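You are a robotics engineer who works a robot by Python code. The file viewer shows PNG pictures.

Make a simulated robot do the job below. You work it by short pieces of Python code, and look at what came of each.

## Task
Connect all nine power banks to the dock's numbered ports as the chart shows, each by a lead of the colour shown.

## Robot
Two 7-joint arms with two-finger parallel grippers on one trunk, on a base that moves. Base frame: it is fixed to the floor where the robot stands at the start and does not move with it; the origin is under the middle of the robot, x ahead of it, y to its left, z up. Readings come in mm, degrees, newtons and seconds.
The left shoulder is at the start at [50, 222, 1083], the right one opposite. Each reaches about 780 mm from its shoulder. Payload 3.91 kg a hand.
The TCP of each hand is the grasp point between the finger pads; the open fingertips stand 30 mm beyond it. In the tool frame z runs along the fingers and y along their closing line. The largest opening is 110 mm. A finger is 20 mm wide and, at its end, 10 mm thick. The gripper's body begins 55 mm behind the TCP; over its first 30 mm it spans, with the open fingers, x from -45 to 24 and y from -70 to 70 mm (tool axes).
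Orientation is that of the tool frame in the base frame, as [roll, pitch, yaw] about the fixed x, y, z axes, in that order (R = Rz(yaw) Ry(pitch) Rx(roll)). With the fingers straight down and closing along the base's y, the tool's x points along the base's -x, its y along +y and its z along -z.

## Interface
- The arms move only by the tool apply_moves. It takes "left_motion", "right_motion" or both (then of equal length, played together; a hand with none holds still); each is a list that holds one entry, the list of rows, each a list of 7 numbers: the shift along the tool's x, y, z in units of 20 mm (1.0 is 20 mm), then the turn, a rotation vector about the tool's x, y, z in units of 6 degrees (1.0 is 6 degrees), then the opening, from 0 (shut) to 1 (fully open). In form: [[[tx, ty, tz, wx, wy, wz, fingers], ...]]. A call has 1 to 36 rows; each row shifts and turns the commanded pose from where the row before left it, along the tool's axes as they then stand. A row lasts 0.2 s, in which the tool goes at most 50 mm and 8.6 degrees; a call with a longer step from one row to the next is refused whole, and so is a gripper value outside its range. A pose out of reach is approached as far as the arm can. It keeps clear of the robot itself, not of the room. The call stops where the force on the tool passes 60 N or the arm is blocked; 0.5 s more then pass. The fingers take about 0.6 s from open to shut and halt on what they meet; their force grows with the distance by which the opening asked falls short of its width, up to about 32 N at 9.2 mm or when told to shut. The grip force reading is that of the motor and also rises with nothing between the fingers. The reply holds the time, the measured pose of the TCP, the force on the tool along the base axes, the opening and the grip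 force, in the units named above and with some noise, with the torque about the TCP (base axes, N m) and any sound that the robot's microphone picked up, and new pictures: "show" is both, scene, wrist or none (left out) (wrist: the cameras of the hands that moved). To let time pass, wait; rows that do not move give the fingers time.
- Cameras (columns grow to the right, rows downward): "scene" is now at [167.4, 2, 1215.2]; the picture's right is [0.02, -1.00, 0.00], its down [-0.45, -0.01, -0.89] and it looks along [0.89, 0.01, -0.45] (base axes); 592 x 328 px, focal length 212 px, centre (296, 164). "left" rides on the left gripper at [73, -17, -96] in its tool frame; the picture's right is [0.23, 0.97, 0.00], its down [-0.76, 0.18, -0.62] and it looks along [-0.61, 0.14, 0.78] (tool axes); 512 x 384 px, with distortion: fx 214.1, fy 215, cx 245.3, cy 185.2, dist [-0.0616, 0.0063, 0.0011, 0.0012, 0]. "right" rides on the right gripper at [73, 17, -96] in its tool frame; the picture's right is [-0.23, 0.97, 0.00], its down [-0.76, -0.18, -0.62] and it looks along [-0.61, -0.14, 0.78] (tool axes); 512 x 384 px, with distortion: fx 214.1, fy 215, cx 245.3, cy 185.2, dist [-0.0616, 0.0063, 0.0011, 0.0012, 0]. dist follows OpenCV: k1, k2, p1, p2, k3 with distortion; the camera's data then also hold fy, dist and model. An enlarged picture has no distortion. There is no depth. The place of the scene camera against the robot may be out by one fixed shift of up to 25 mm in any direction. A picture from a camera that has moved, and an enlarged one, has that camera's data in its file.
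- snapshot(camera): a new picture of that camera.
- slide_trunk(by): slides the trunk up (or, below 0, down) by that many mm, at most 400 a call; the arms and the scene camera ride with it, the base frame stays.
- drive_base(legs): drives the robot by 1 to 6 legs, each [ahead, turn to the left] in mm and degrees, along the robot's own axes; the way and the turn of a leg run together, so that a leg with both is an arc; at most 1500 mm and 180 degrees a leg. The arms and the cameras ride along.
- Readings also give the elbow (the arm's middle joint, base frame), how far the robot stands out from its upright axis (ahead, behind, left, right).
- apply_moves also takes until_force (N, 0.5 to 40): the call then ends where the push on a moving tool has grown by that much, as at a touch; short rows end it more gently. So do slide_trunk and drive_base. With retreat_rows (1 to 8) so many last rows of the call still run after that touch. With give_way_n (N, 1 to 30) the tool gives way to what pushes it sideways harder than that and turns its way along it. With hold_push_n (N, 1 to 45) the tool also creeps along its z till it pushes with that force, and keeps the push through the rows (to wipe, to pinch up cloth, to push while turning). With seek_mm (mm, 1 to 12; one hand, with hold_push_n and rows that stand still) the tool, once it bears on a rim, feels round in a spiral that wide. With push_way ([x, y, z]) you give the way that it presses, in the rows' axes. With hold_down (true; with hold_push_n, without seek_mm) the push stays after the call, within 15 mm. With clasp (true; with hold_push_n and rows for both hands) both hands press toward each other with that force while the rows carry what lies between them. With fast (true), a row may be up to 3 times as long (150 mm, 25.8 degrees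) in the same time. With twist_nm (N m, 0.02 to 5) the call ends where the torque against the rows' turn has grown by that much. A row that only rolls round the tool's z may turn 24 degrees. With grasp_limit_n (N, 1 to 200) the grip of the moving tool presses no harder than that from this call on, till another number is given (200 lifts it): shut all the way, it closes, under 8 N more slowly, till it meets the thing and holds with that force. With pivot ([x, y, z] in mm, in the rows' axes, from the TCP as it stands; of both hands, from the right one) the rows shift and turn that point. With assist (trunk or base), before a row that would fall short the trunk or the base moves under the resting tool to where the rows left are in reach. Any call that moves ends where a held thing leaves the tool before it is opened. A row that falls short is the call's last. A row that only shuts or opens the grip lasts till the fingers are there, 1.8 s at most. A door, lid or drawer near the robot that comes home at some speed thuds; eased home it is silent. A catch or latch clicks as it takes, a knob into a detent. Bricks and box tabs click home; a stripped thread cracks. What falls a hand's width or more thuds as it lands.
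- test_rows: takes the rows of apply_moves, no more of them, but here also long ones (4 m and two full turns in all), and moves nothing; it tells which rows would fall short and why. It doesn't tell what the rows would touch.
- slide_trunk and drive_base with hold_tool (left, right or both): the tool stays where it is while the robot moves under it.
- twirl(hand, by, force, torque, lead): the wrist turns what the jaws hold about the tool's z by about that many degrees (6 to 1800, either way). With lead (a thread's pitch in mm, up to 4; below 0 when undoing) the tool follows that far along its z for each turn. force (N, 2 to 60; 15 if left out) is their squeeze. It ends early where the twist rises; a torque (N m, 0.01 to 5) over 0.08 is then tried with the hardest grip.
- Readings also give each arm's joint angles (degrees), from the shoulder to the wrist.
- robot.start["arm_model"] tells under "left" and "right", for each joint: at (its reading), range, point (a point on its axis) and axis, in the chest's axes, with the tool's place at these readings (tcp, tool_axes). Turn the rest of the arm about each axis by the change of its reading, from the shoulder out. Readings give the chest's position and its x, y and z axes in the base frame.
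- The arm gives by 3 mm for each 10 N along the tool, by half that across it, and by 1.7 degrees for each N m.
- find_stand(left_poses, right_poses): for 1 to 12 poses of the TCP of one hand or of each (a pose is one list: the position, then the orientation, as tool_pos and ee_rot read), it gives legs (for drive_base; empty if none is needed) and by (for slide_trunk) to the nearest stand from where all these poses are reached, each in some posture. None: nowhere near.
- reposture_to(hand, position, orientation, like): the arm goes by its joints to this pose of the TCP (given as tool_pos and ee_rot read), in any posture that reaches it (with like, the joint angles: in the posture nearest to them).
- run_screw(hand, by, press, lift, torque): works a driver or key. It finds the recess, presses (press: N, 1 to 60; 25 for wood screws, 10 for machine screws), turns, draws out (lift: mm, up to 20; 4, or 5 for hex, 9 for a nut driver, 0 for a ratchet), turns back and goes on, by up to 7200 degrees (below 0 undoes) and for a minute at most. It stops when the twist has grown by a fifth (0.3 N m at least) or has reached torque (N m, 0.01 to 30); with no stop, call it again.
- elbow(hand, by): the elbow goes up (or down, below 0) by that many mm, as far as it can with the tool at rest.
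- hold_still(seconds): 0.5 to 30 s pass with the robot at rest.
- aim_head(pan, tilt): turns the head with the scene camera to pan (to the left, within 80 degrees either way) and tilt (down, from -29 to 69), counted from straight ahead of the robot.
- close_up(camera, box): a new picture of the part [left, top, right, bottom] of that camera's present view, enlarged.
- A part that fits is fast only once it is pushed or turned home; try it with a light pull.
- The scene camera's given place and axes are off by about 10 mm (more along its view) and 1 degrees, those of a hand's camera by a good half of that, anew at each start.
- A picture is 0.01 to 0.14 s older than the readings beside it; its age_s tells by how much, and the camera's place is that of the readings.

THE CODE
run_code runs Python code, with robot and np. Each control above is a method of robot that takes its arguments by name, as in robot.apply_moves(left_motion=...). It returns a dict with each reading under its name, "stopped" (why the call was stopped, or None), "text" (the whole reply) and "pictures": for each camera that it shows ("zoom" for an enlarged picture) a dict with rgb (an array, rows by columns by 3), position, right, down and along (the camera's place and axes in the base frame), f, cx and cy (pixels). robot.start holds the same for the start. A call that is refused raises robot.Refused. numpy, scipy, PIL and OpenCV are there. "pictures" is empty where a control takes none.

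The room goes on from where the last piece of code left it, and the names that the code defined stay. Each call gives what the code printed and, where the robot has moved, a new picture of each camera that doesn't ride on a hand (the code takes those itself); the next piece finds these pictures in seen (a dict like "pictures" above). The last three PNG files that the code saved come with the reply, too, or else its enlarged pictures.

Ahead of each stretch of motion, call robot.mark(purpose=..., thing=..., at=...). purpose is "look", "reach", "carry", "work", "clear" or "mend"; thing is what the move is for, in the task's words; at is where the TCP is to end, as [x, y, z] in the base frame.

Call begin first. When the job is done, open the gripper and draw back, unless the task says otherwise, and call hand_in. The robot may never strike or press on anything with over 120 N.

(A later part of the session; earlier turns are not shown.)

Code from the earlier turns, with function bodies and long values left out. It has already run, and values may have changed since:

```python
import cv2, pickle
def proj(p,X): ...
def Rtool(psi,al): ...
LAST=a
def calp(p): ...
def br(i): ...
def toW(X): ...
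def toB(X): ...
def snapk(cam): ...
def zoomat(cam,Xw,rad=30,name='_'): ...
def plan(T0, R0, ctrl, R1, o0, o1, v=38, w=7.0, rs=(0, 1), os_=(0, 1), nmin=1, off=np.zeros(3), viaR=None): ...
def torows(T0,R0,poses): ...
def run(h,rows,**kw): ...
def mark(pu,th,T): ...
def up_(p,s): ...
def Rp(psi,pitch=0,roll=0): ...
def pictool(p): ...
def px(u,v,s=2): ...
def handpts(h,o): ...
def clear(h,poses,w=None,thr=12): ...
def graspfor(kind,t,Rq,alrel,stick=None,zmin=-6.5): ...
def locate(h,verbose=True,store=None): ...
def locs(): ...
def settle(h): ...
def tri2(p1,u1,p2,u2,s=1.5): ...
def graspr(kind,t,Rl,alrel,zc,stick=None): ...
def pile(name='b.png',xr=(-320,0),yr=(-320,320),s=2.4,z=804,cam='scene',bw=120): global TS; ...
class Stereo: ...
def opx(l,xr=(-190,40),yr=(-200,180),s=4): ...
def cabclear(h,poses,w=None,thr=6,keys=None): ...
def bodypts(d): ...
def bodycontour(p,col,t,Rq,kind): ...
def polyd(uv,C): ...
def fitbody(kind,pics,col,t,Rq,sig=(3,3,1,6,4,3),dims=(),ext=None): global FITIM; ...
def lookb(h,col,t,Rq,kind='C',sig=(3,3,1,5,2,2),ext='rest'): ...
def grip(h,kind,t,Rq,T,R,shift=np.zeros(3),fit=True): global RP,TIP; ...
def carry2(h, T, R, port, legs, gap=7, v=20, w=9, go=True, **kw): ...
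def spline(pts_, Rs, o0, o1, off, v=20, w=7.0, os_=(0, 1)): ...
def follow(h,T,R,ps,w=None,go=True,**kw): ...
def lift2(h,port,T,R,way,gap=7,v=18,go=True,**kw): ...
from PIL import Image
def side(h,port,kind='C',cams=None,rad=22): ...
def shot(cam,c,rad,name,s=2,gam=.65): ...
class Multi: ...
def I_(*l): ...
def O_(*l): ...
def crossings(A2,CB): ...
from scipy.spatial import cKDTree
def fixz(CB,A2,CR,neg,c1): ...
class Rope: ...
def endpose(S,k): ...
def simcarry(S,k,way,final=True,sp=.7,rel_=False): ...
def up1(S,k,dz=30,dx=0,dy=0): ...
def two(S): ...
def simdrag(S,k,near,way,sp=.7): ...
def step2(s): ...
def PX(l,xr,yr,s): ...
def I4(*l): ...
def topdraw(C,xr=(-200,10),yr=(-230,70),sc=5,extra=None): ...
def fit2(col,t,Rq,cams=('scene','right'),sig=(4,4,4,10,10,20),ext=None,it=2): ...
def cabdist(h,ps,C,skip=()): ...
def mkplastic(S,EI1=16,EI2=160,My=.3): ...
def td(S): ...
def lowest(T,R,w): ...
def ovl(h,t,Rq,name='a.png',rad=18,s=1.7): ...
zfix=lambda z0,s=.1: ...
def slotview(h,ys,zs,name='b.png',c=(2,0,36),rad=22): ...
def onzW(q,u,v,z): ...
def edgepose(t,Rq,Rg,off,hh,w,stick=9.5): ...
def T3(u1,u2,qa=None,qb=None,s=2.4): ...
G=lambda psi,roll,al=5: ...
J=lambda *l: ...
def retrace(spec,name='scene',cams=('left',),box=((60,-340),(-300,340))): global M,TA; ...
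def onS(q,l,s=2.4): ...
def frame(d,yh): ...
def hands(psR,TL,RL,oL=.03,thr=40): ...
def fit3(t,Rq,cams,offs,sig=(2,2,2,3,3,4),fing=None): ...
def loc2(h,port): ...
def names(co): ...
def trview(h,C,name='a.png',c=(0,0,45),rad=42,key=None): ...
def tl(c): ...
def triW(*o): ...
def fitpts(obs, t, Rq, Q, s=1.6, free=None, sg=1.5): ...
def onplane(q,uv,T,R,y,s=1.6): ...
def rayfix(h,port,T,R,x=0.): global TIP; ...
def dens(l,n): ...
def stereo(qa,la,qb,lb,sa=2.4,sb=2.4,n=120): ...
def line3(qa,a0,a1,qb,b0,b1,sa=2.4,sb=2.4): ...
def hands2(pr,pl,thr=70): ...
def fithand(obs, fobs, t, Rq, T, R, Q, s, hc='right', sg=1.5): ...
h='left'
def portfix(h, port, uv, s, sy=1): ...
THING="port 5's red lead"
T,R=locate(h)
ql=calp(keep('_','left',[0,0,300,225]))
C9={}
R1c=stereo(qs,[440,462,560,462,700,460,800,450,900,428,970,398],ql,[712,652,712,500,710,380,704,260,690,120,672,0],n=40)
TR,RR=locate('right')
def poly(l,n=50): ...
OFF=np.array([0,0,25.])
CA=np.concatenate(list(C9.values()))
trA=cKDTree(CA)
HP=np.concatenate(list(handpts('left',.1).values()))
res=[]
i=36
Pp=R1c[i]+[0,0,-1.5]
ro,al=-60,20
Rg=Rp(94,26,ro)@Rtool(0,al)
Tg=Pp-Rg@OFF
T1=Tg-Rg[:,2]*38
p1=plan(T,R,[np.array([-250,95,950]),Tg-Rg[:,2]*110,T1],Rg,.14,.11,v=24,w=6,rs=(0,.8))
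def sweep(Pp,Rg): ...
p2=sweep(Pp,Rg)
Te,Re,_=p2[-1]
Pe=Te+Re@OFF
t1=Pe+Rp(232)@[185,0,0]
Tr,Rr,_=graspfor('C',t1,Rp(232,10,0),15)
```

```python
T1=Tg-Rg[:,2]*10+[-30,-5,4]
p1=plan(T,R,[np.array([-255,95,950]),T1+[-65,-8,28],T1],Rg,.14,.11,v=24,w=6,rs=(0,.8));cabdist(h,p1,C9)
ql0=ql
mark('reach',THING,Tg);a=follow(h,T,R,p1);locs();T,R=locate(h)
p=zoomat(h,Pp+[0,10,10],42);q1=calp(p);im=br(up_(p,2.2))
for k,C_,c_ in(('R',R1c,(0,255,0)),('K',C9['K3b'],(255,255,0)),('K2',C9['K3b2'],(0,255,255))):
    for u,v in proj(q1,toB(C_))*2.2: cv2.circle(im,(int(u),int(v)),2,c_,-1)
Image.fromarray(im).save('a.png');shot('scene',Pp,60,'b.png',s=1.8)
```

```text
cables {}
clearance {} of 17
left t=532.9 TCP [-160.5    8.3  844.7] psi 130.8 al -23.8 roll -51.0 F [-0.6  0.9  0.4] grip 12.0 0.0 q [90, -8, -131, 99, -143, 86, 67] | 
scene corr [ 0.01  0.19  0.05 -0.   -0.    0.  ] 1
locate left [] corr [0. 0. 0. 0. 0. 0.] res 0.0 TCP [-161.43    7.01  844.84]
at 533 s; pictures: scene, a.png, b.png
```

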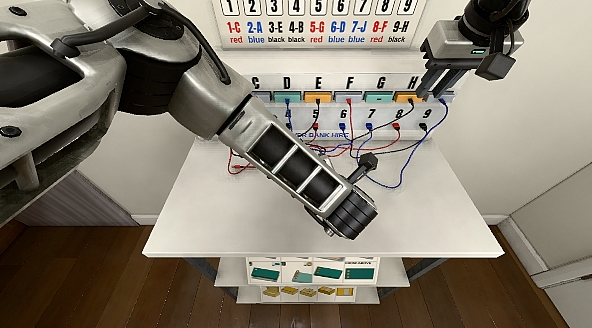

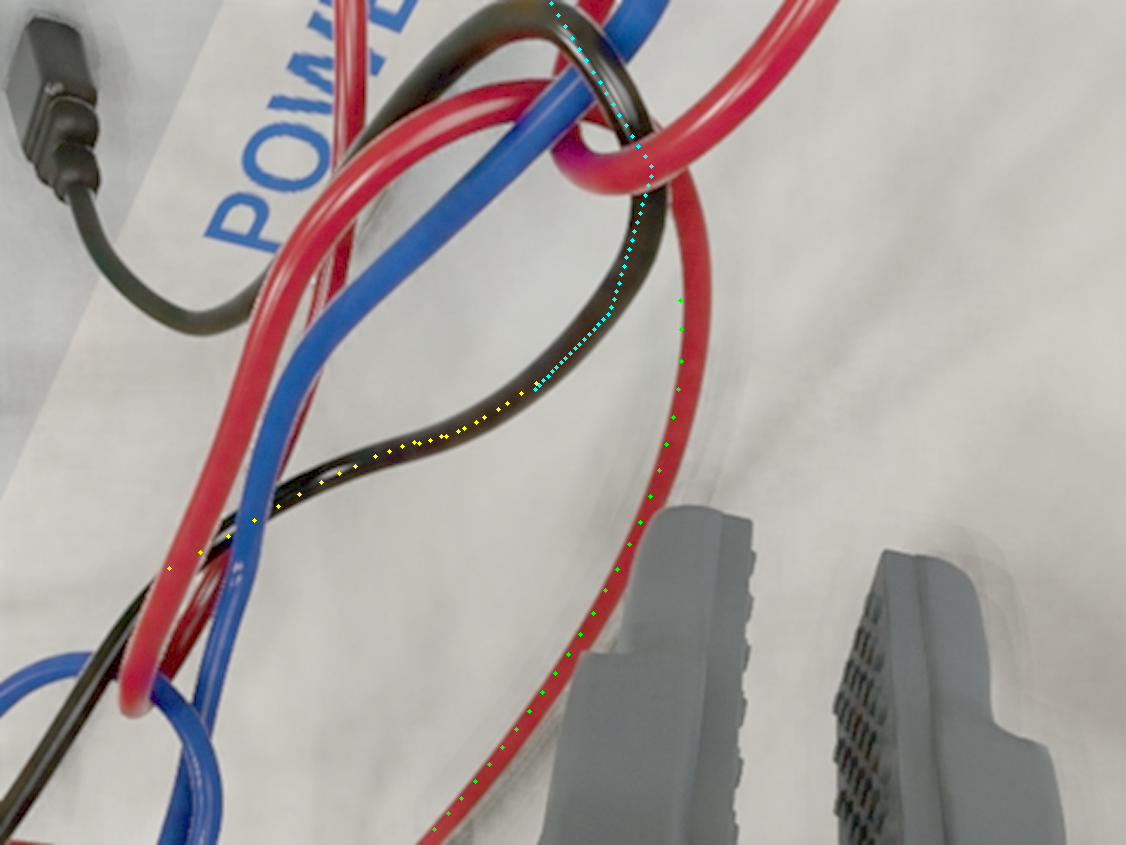

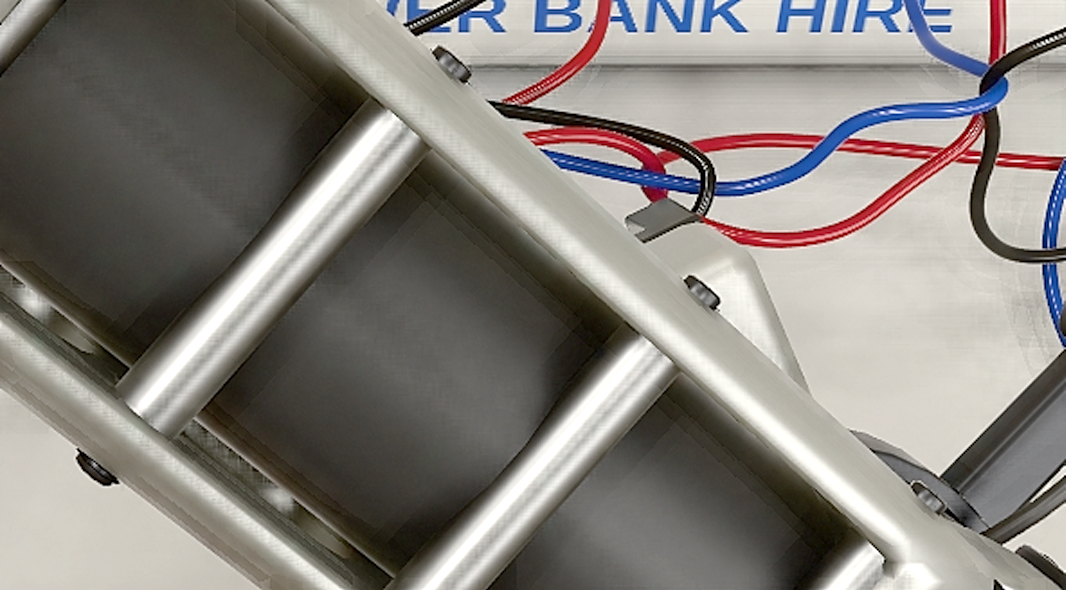

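```python
Pp=R1c[36]+[-.3,0,-1.1];OFF=np.array([0,0,24.3]);Tg=Pp-Rg@OFF;z=Rg[:,2]
ps=[(T+(Tg-z*11-T)*u,Rg,.11) for u in(.2,.45,.75,1)]+[(Tg-z*s_,Rg,.11) for s_ in(7,3,0)]
clear(h,ps);a=run(h,torows(T,R,ps),until_force=4);settle(h);T,R=locate(h);print(R.T@(Pp-T))
p=zoomat(h,Pp+[0,0,8],32);q1=calp(p);im=br(up_(p,2.2))
for u,v in proj(q1,toB(R1c+[-.3,0,-1.1]))*2.2: cv2.circle(im,(int(u),int(v)),2,(0,255,0),-1)
Image.fromarray(im).save('a.png')
```

```text
clearance {('fing', 'table'): (3.7, 6)} of 7
left t=535.2 TCP [-116.6   14.9  832.8] psi 131.4 al -24.6 roll -51.2 F [ 0.6 -0.2 -0.3] grip 12.0 0.0 q [89, -6, -133, 91, -144, 79, 63] | 
locate left [] corr [0. 0. 0. 0. 0. 0.] res 0.0 TCP [-117.42   13.54  834.19]
[-1.86  0.2  22.  ]
at 535 s; pictures: scene, a.png
```

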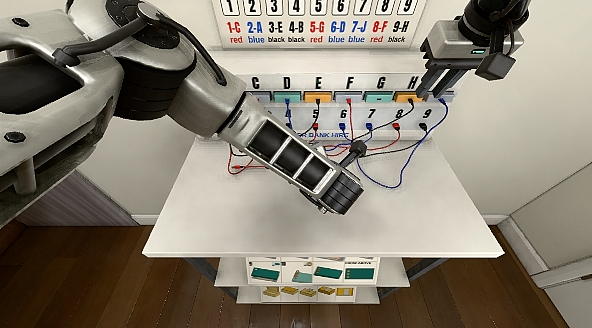

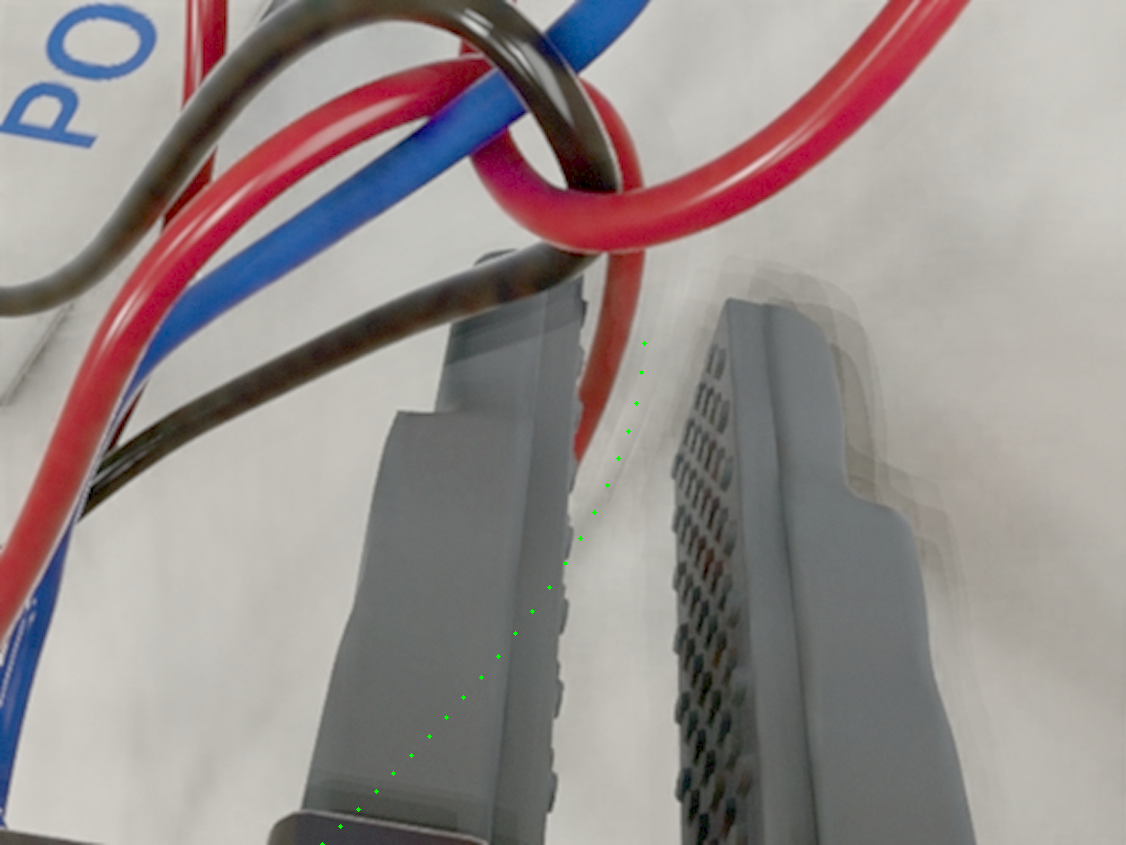

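```python
a=run(h,torows(T,R,[(T-R[:,1]*1+R[:,2]*.5,R,0)]));settle(h);T,R=locate(h)
p=zoomat(h,Pp+[0,0,8],32);Image.fromarray(br(up_(p,2.2))).save('a.png')
locs();shot('scene',(-115,150,820),70,'b.png',s=1.6)
```

```text
left t=535.9 TCP [-115.7   14.8  833.9] psi 131.4 al -24.6 roll -51.2 F [ 0.5 -1.3  0.2] grip 2.1 32.3 q [89, -6, -133, 91, -144, 79, 63] | 
locate left [] corr [0. 0. 0. 0. 0. 0.] res 0.0 TCP [-117.29   14.04  836.68]
scene corr [ 0.01  0.19  0.05 -0.   -0.    0.  ] 1
at 536 s; pictures: scene, a.png, b.png
```

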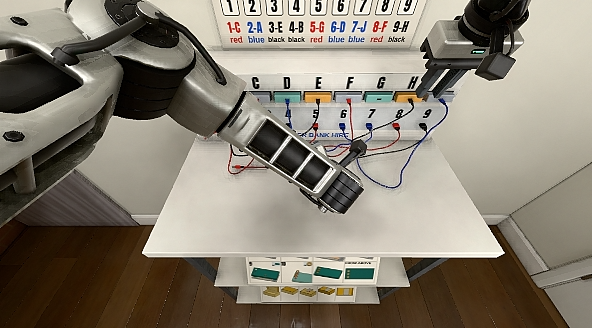

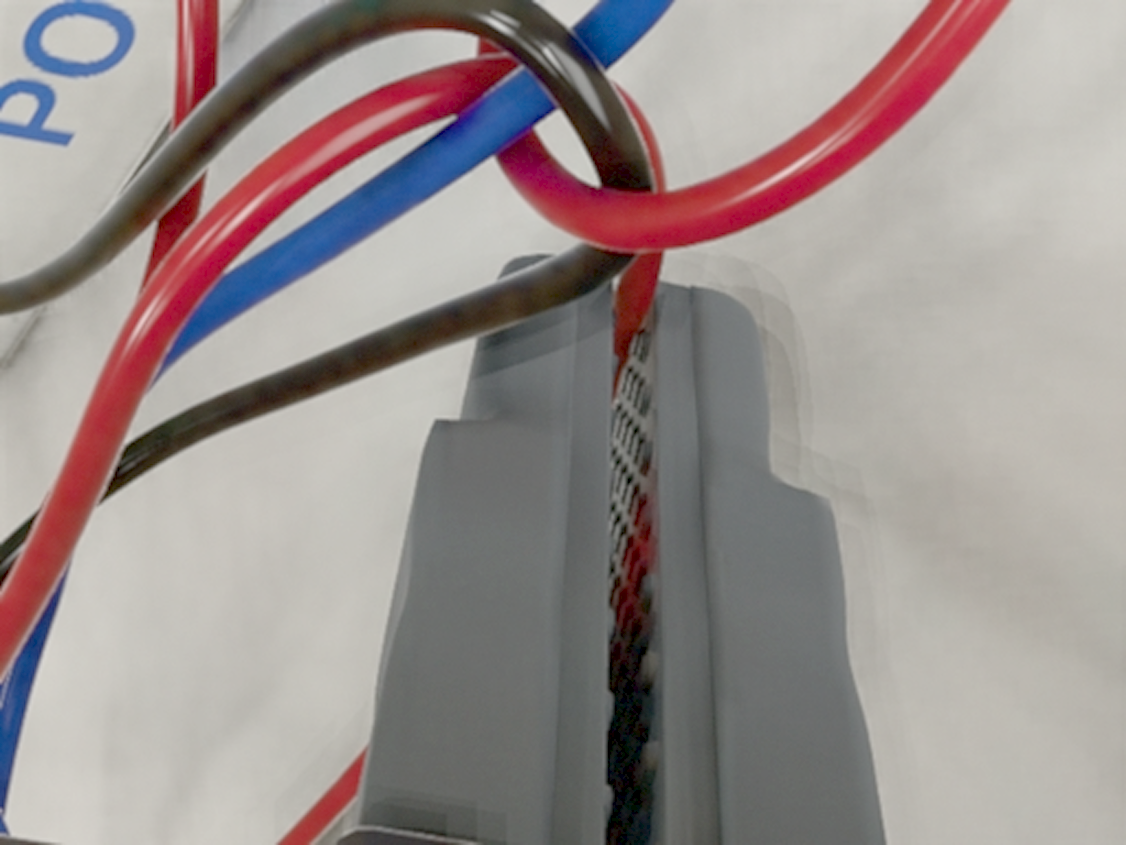

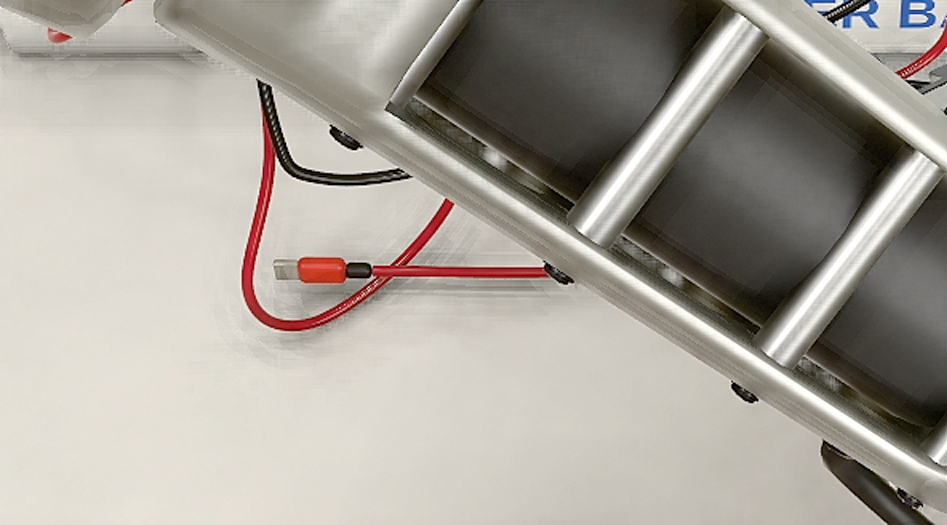

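```python
P0=T+R@OFF;print(P0)
p2=spline([P0,P0+[-16,-4,1],P0+[-32,-9,10],(-152,-10,846),(-162,-30,846)],[R,Rp(100,24,ro+2)@Rtool(0,al),Rp(120,23,ro+12)@Rtool(0,al),Rp(178,32,-10)@Rtool(0,al),Rp(234,15,ro+90)@Rtool(0,al)],0,0,OFF,v=14,w=6)
cabdist(h,p2[3:],C9);clear(h,p2)
TR,RR=locate('right',False)
Tw,Rw=np.array([-255,-175,935.]),Rtool(-126,2)
pr=plan(TR,RR,[np.array([-170,-270,1020]),np.array([-255,-230,990]),Tw],Rw,.2,.17,v=24,w=7,rs=(.05,.95),nmin=len(p2)+2)
print(len(p2),len(pr));hands2(pr,p2)
N=max(len(p2),len(pr));print(robot.test_rows(left_motion=[torows(T,R,(p2+[p2[-1]]*N)[:N])],right_motion=[torows(TR,RR,(pr+[pr[-1]]*N)[:N])])['text'][:300])
```

```text
[-97.7   17.86 822.82]
cables {}
clearance {('fing', 'table'): (10.7, 0)} of 22
22 25
hand gap [120, 114, 106, 86, 66, 55, 45, 35, 29, 23, 22, 26, 33, 42, 51, 60, 65, 68, 69, 71, 73, 73, 70, 67, 64]
every row is in reach
at 536 s; pictures: scene, 4425_zoom.png
```

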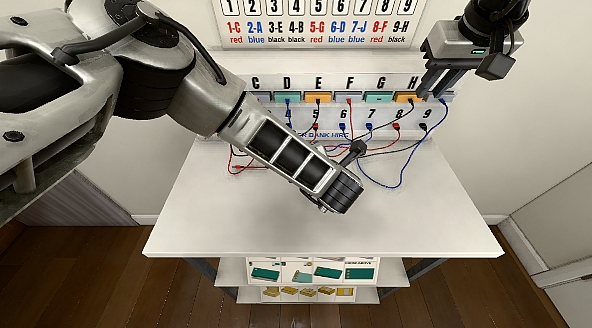

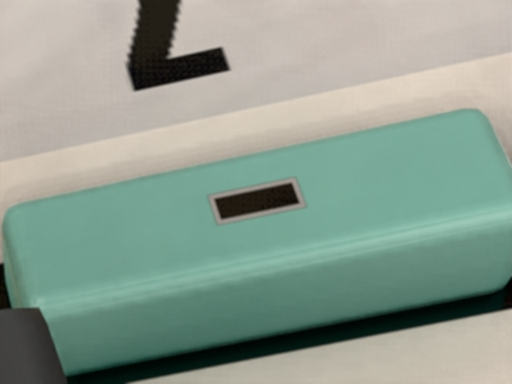

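```python
hands2([(TR,RR,.2)],p2)
mark('carry',THING+', to the right hand',p2[-1][0]);a=follow(h,T,R,p2,3)
T,R=locate(h);locs();qs=calp(shot('scene',(-190,-40,830),150,'a.png',s=2.4))
Image.fromarray(br(up_(snapk('left'),2))).save('b.png')
```

```text
hand gap [120, 113, 104, 95, 78, 69, 59, 47, 43, 49, 60, 64, 77, 95, 111, 122, 131, 135, 138, 142, 146, 149]
clearance {('fing', 'table'): (9.6, 0)} of 22
left t=540.8 TCP [-167.7  -18.4  865.9] psi -134.5 al 3.2 roll 29.2 F [ 0.1  0.3 -0.4] grip 2.5 31.8 q [69, 22, -90, 102, -126, 62, 130] | 
locate left ['G'] corr [ 0.38 -1.47 -0.43  0.01  0.01 -0.02] res 0.1 TCP [-167.23  -17.65  865.83]
scene corr [-0.08  0.02  0.04 -0.   -0.   -0.  ] 1
at 541 s; pictures: scene, a.png, b.png
```

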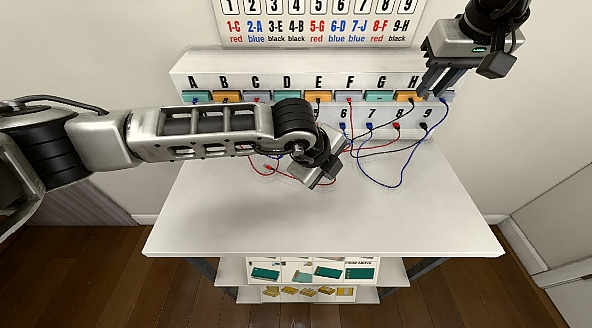

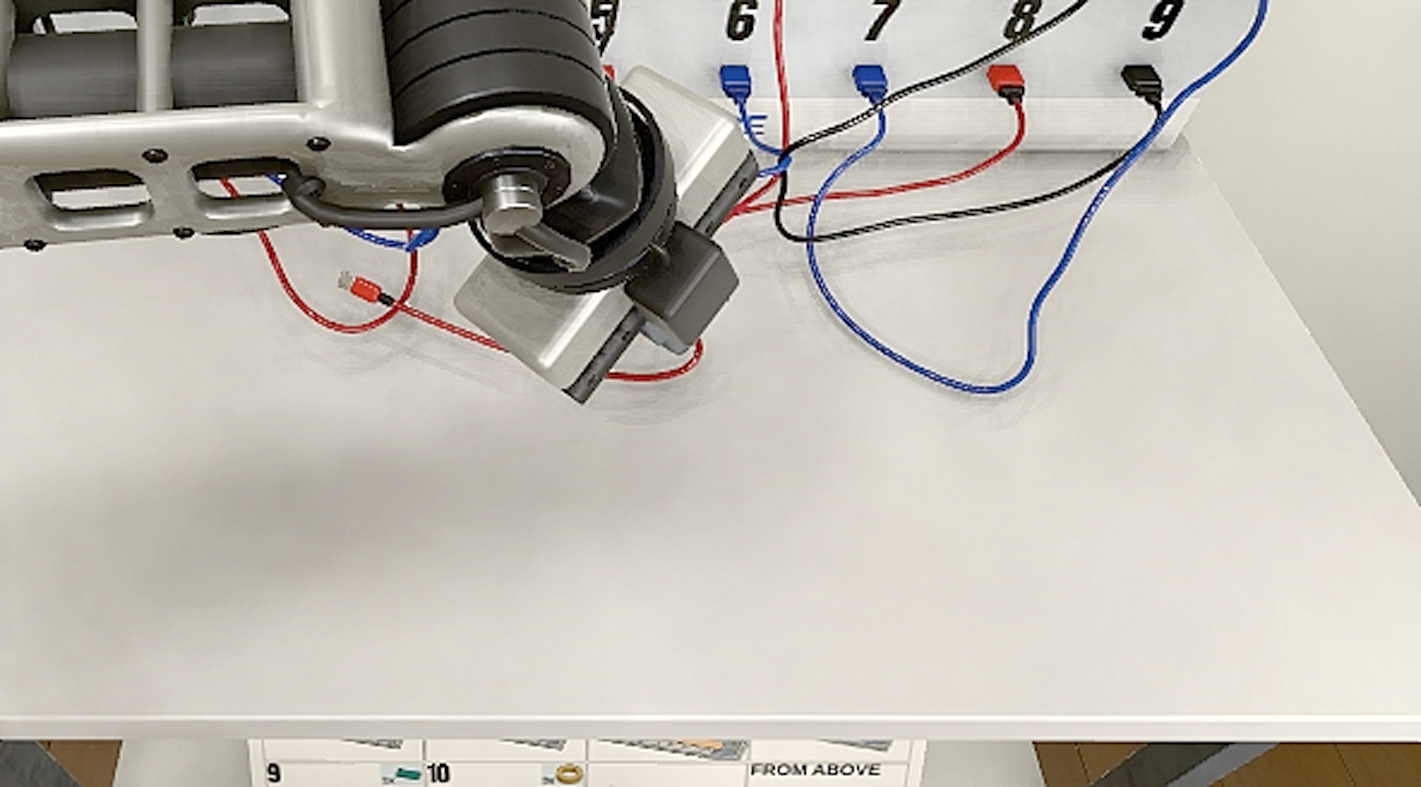

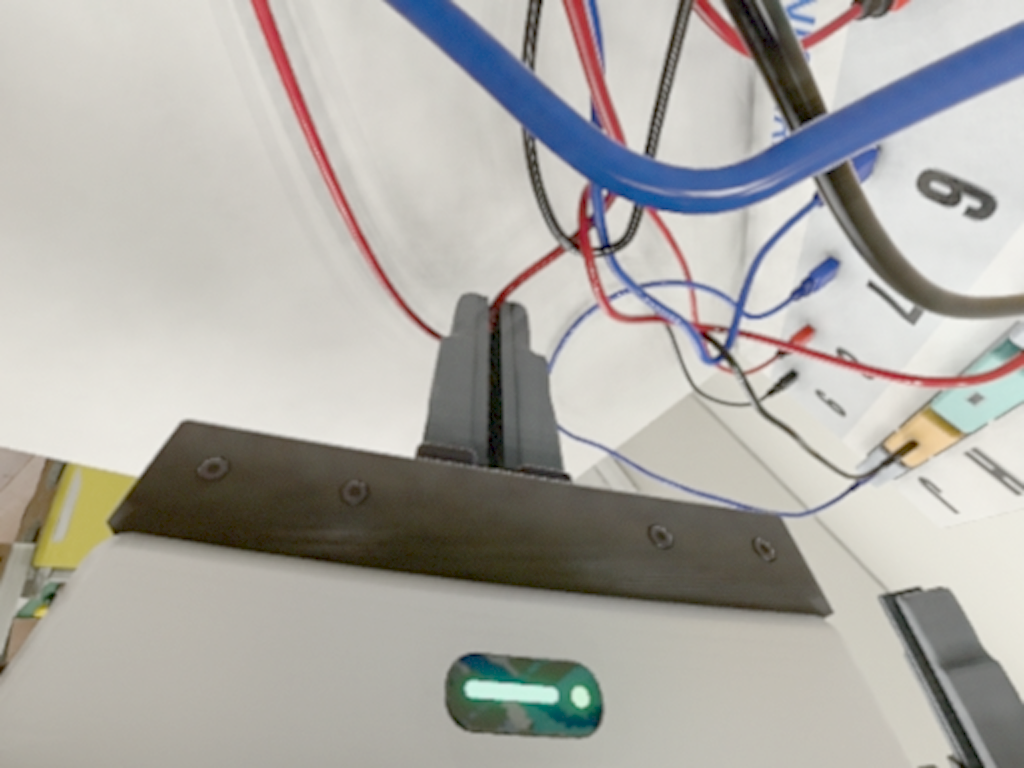

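```python
Xp=onzW(qs,*px(375,295,2.4),808);print(Xp)
shot('scene',Xp,35,'a.png',s=2)
print(LAST['left_elbow'],toW(np.array(LAST['left_elbow'])))
```

```text
[-113.81  115.93  808.  ]
[423.0, 202.8, 1052.6] [-290.67  338.15 1052.6 ]
at 541 s; pictures: a.png
```

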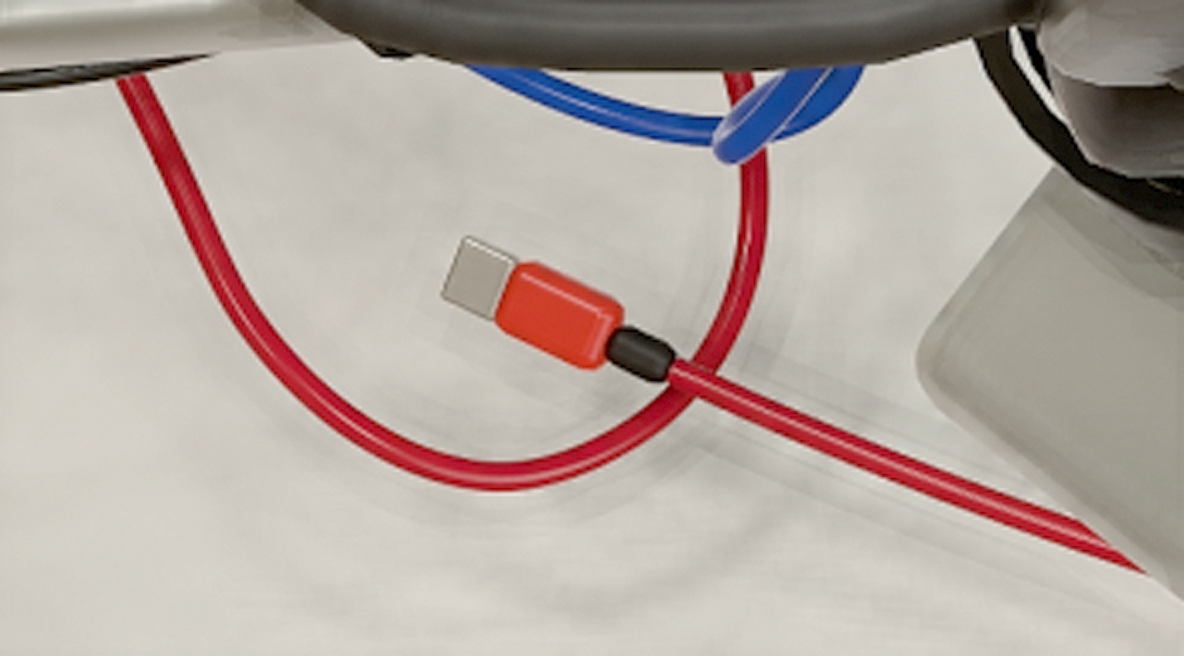

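```python
T,R=pictool(snapk(h));P0=T+R@OFF;print(P0)
Rc_=Rtool(160,-8)
def attab(xy,Rm,gap=1.6):
    T_=np.r_[xy,0.]-Rm@OFF*[1,1,0];zl=min((Rm@[x_,y_,30])[2] for x_ in(-10,10) for y_ in(-14,14));T_[2]=799.8+gap-zl;return T_
Ta=attab((-182,-22),Rc_);Pa=Ta+Rc_@OFF;print(Pa)
p3=spline([P0,(-178,-30,832),Pa],[R,Rp(200,12,15)@Rtool(0,8),Rc_],0,0,OFF,v=10,w=6)
Rd=Rtool(150,-3);p4=plan(Ta,Rc_,[attab((-240,-18),Rd)],Rd,.075,.075,v=9,w=2)
cabdist(h,p3+p4,C9);clear(h,p3+p4);print(len(p3),len(p4));print(robot.test_rows(left_motion=[torows(T,R,p3+p4)])['text'][:300])
```

```text
[-159.78  -26.84  844.61]
[-182.    -22.    808.44]
cables {('cam', 'B2c'): (1.9, 4), ('cam', 'K1c'): (8.4, 7)}
clearance {('fing', 'table'): (2.3, 14)} of 20
11 9
every row is in reach
at 541 s; pictures: scene
```

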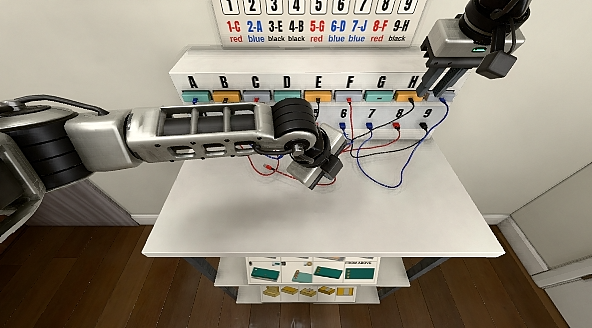

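```python
p3=spline([P0,(-180,-30,842),(-186,-24,822),Pa+[-3,0,0]],[R,Rp(203,26,15)@Rtool(0,10),Rp(175,14,2),Rc_],0,0,OFF,v=10,w=6)
cabdist(h,p3,C9)
mark('mend',THING+', draw its plug into the open',p4[-1][0])
a=follow(h,T,R,p3,3,until_force=5);T,R=locate(h);print(T+R@OFF,(T+R@[-10,0,30])[2])
locs();qs=calp(shot('scene',(-160,40,830),110,'a.png',s=2.4))
Image.fromarray(br(up_(snapk('left'),2))).save('b.png')
```

```text
cables {('hous', 'R3c'): (1.1, 46), ('hous', 'K3b2'): (1.3, 44), ('body', 'K3b'): (2.6, 47), ('body', 'R3c'): (0.7, 49), ('body', 'K3b2'): (0.9, 50), ('body', 'K2c'): (1.0, 49), ('wrist', 'R3c'): (0.6, 48), ('fing', 'R3c'): (0.8, 47), ('fing', 'K3b2'): (4.9, 47), ('body', 'R1m'): (1.6, 50), ('wrist', 'K1c'): (6.3, 50), ('wrist', 'K2c'): (8.5, 50), ('body', 'K1c'): (6.7, 52)}
clearance {('body', 'table'): (-49.5, 23), ('hous', 'table'): (-49.5, 23), ('wrist', 'table'): (-49.5, 37), ('fing', 'table'): (-49.5, 30), ('cam', 'table'): (-49.4, 44), ('wrist', 'dock'): (-64.3, 44), ('wrist', 'p6'): (-0.8, 47), ('wrist', 'p5'): (5.4, 44), ('cam', 'dock'): (0.2, 49), ('wrist', 'banks'): (-7.7, 49), ('wrist', 'F'): (-2.2, 51), ('wrist', 'E'): (5.7, 49), ('cam', 'p6'): (-3.3, 51)} of 63
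Traceback (most recent call last):
  File "code391", line 4, in <module>
    a=follow(h,T,R,p3,3,until_force=5);T,R=locate(h);print(T+R@OFF,(T+R@[-10,0,30])[2])
  File "code123", line 27, in follow
    a=robot.test_rows(**{h+'_motion':[rows]})['text']
      ~~~~~~~~~~~~~~~^^^^^^^^^^^^^^^^^^^^^^^^
Refused: the rows must be a list of 1 to 36 entries
at 541 s; pictures: none, as the robot has not moved
```

```python
p3=spline([P0,(-180,-30,842),(-186,-24,822),Pa+[-3,0,0]],[R,Rp(203,26,15)@Rtool(0,10),Rp(175,14,2)@Rtool(0,0),Rc_],0,0,OFF,v=10,w=6)
cabdist(h,p3,C9);clear(h,p3);print(len(p3),robot.test_rows(left_motion=[torows(T,R,p3)])['text'][:300])
```

```text
cables {}
clearance {('fing', 'table'): (2.4, 11)} of 12
12 every row is in reach
at 541 s; pictures: scene
```

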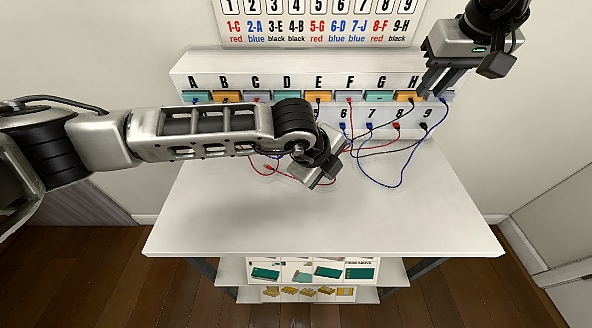

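```python
a=follow(h,T,R,p3,3,until_force=5);T,R=locate(h);print(T+R@OFF,(T+R@[-10,0,30])[2])
locs();qs=calp(shot('scene',(-160,40,830),110,'a.png',s=2.4))
Image.fromarray(br(up_(snapk('left'),2))).save('b.png')
```

```text
clearance {('fing', 'table'): (2.4, 11)} of 12
left t=544.2 TCP [-189.6  -20.9  834.6] psi 161.4 al -8.6 roll -0.1 F [0.8 1.4 2. ] grip 2.5 32.0 q [80, 7, -104, 89, -108, 72, 68] | stopped in row 12 (left hand): the force on the tool changed by as muc
locate left [] corr [0. 0. 0. 0. 0. 0.] res 0.0 TCP [-190.38  -21.35  834.42]
[-186.88  -22.42  810.4 ] 803.2602040428945
scene corr [ 0.03  0.16  0.04 -0.    0.    0.  ] 1
at 544 s; pictures: scene, a.png, b.png
```

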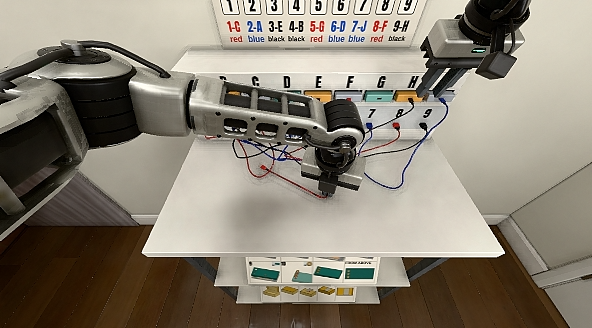

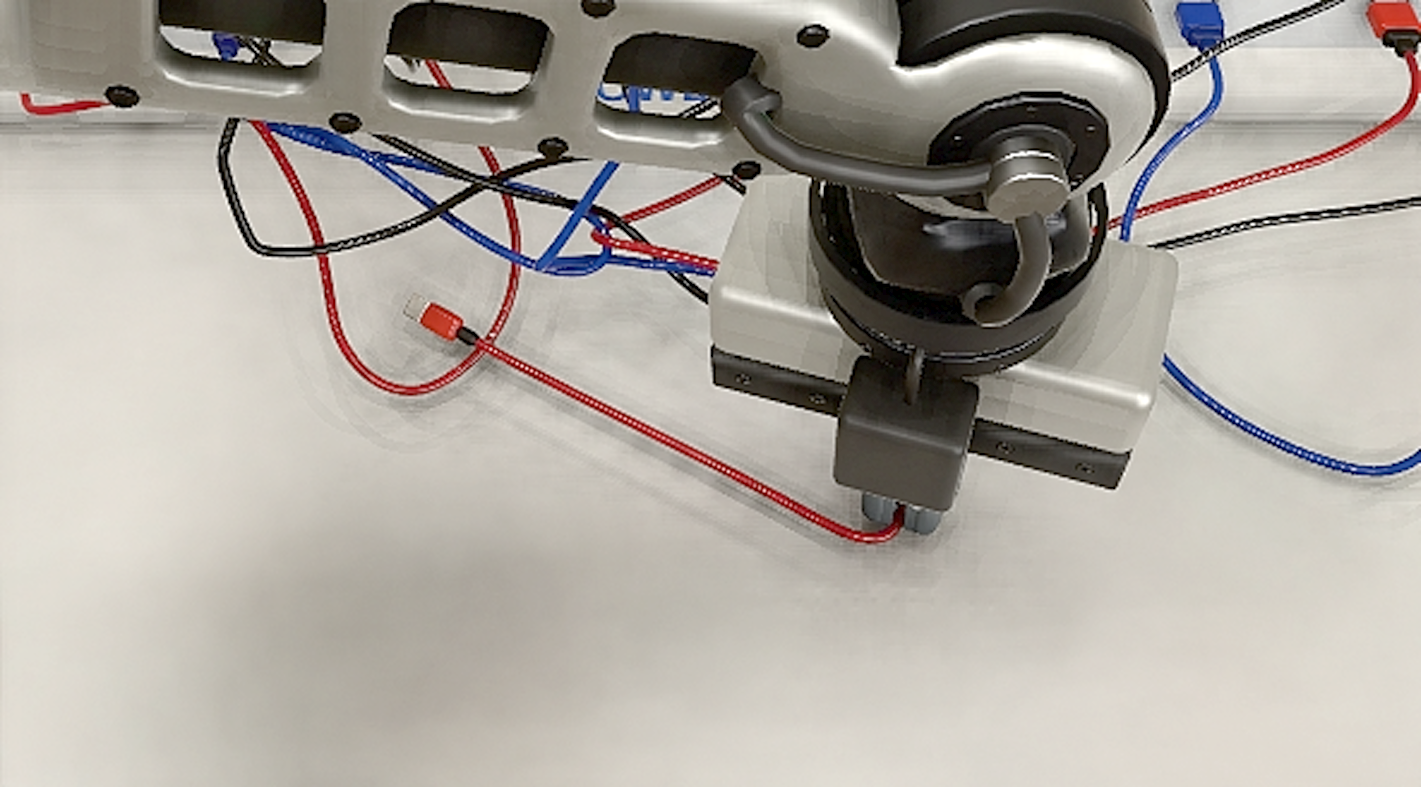

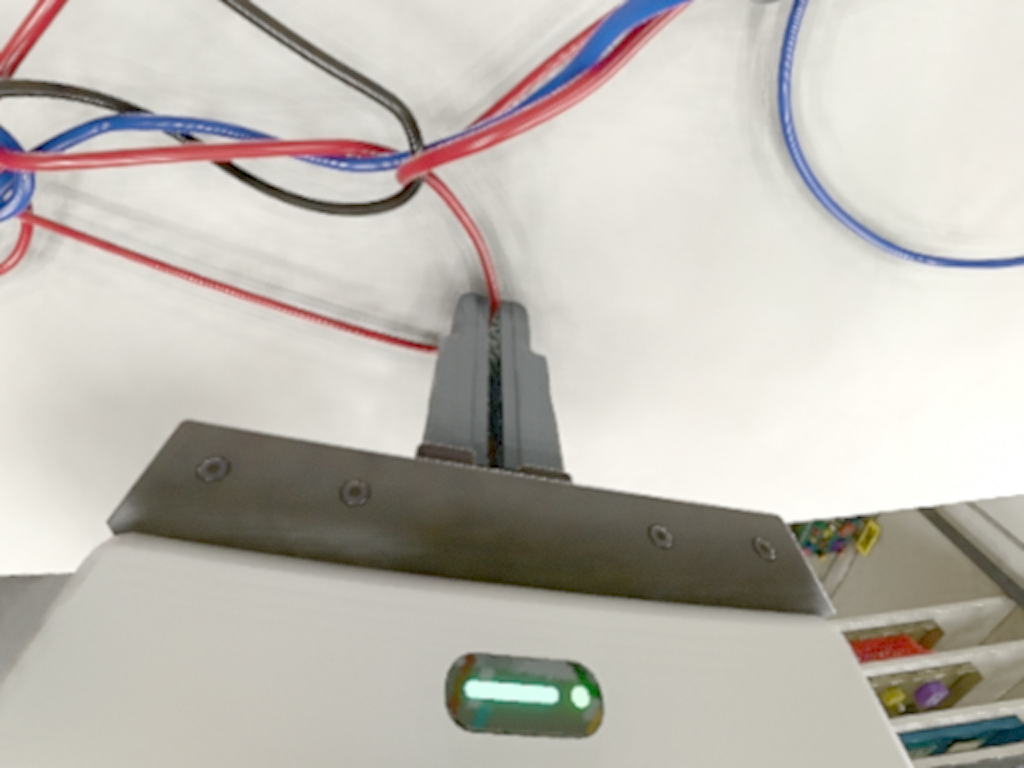

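```python
Ta=T+[0,0,-2.2];Tb=attab((-236,-20),Rd,1.3)
a=run(h,torows(T,R,[(T+[0,0,-1],R,.075),(Ta,R,.075)]))
p4=plan(Ta,R,[Tb],Rd,.075,.075,v=7,w=2)
a=run(h,torows(Ta,R,p4),until_force=4);settle(h);T,R=locate(h);print(T+R@OFF,(T+R@[-10,0,30])[2])
locs();qs=calp(shot('scene',(-180,30,830),110,'a.png',s=2.4))
Image.fromarray(br(up_(snapk('left'),2))).save('b.png')
```

```text
left t=544.8 TCP [-187.9  -21.   831.9] psi 162.1 al -8.8 roll -0.3 F [0.8 0.6 1. ] grip 8.8 0.7 q [80, 7, -104, 89, -108, 72, 68] | 
left t=547.6 TCP [-228.6  -18.9  831.4] psi 151.9 al -4.3 roll -0.1 F [3.8 0.1 0.5] grip 8.7 0.6 q [80, 8, -104, 94, -106, 74, 62] | stopped in row 9 (left hand): the force on the tool changed by as much
locate left [] corr [0. 0. 0. 0. 0. 0.] res 0.0 TCP [-228.29  -20.72  833.56]
[-226.62  -21.52  809.33] 802.8833232801031
scene corr [ 0.07  0.1   0.   -0.    0.    0.  ] 1
at 548 s; pictures: scene, a.png, b.png
```

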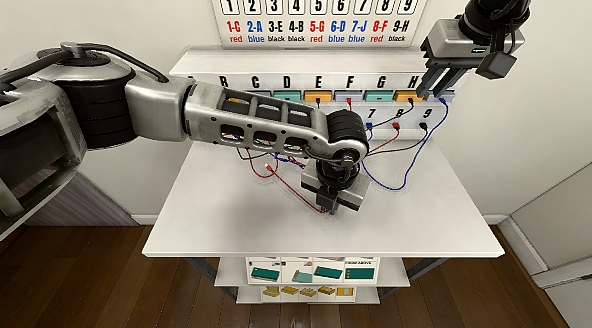

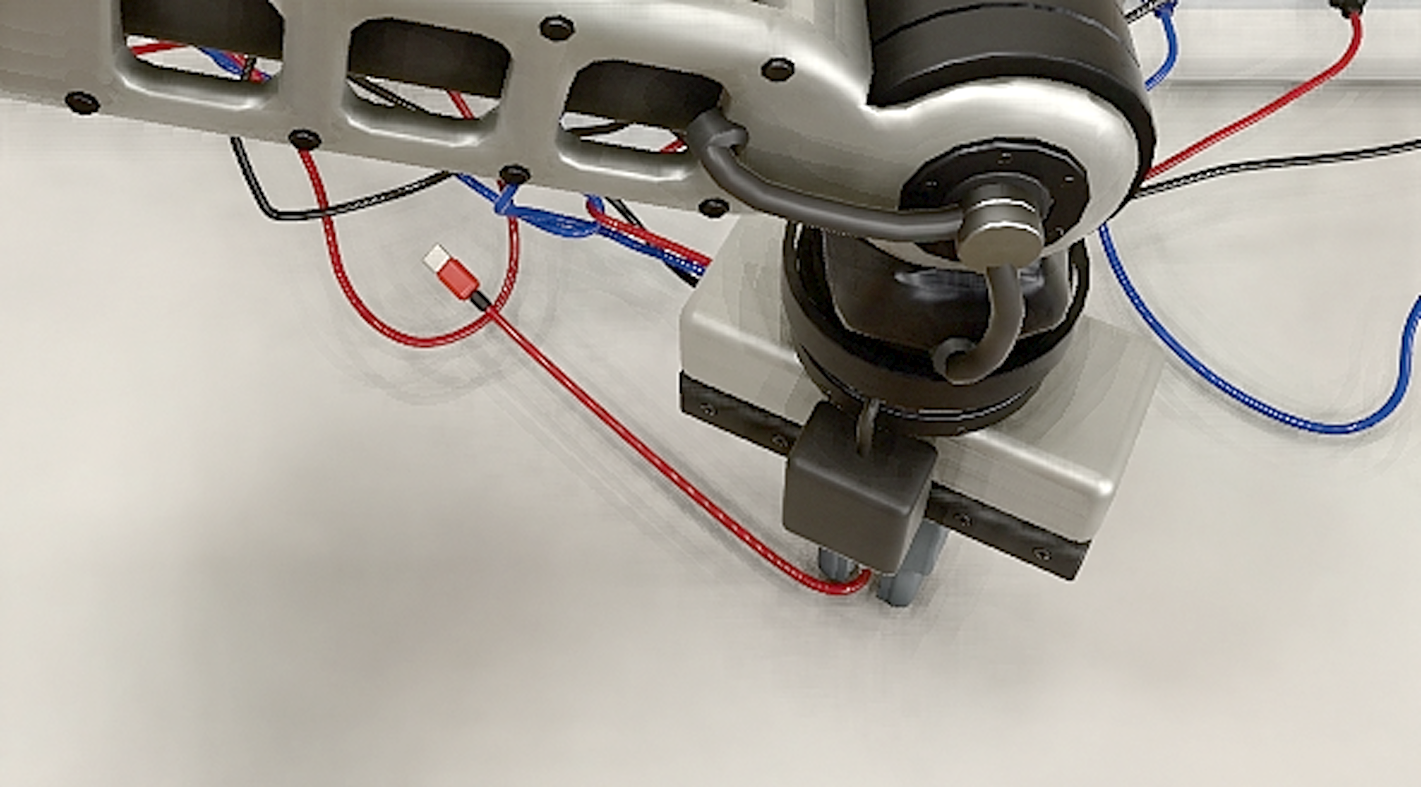

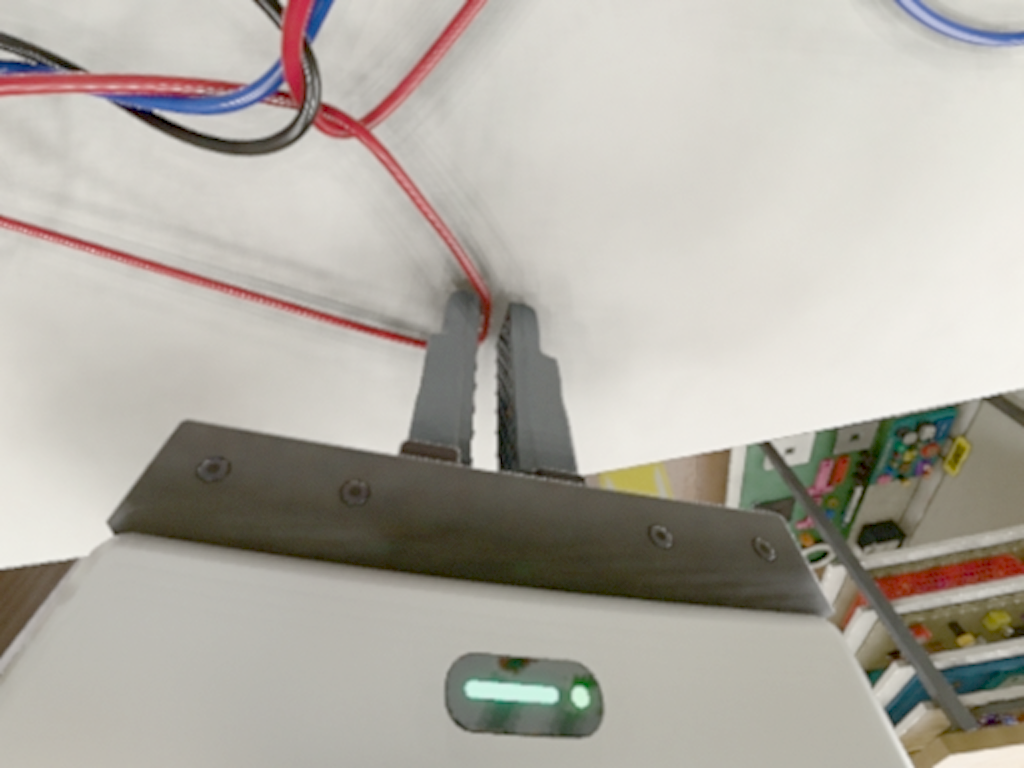

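```python
dv=np.array([.9,.43,0])
ps=[(T+dv*8,R,.12),(T+dv*20,R,.17),(T+dv*32+[0,0,2],R,.17),(T+dv*38+[0,0,14],R,.17),(T+dv*36+[0,0,36],R,.17),(T+dv*28+[0,0,56],R,.16)]
cabdist(h,ps,C9)
mark('mend',THING+', let go to pinch nearer the plug',ps[-1][0])
a=follow(h,T,R,ps);T,R=locate(h)
locs();qs=calp(shot('scene',(-160,30,830),110,'a.png',s=2.4))
Image.fromarray(br(up_(snapk('left'),2))).save('b.png')
```

```text
cables {}
clearance {('fing', 'table'): (3.8, 0)} of 6
left t=549.3 TCP [-201.7   -7.9  886.4] psi 151.5 al -4.0 roll 0.1 F [ 0.9 -0.2  0.6] grip 17.2 0.2 q [85, 11, -99, 94, -99, 78, 56] | 
locate left [] corr [0. 0. 0. 0. 0. 0.] res 0.0 TCP [-204.71   -9.2   886.97]
scene corr [-0.03  0.16  0.06 -0.   -0.    0.  ] 1
at 549 s; pictures: scene, a.png, b.png
```

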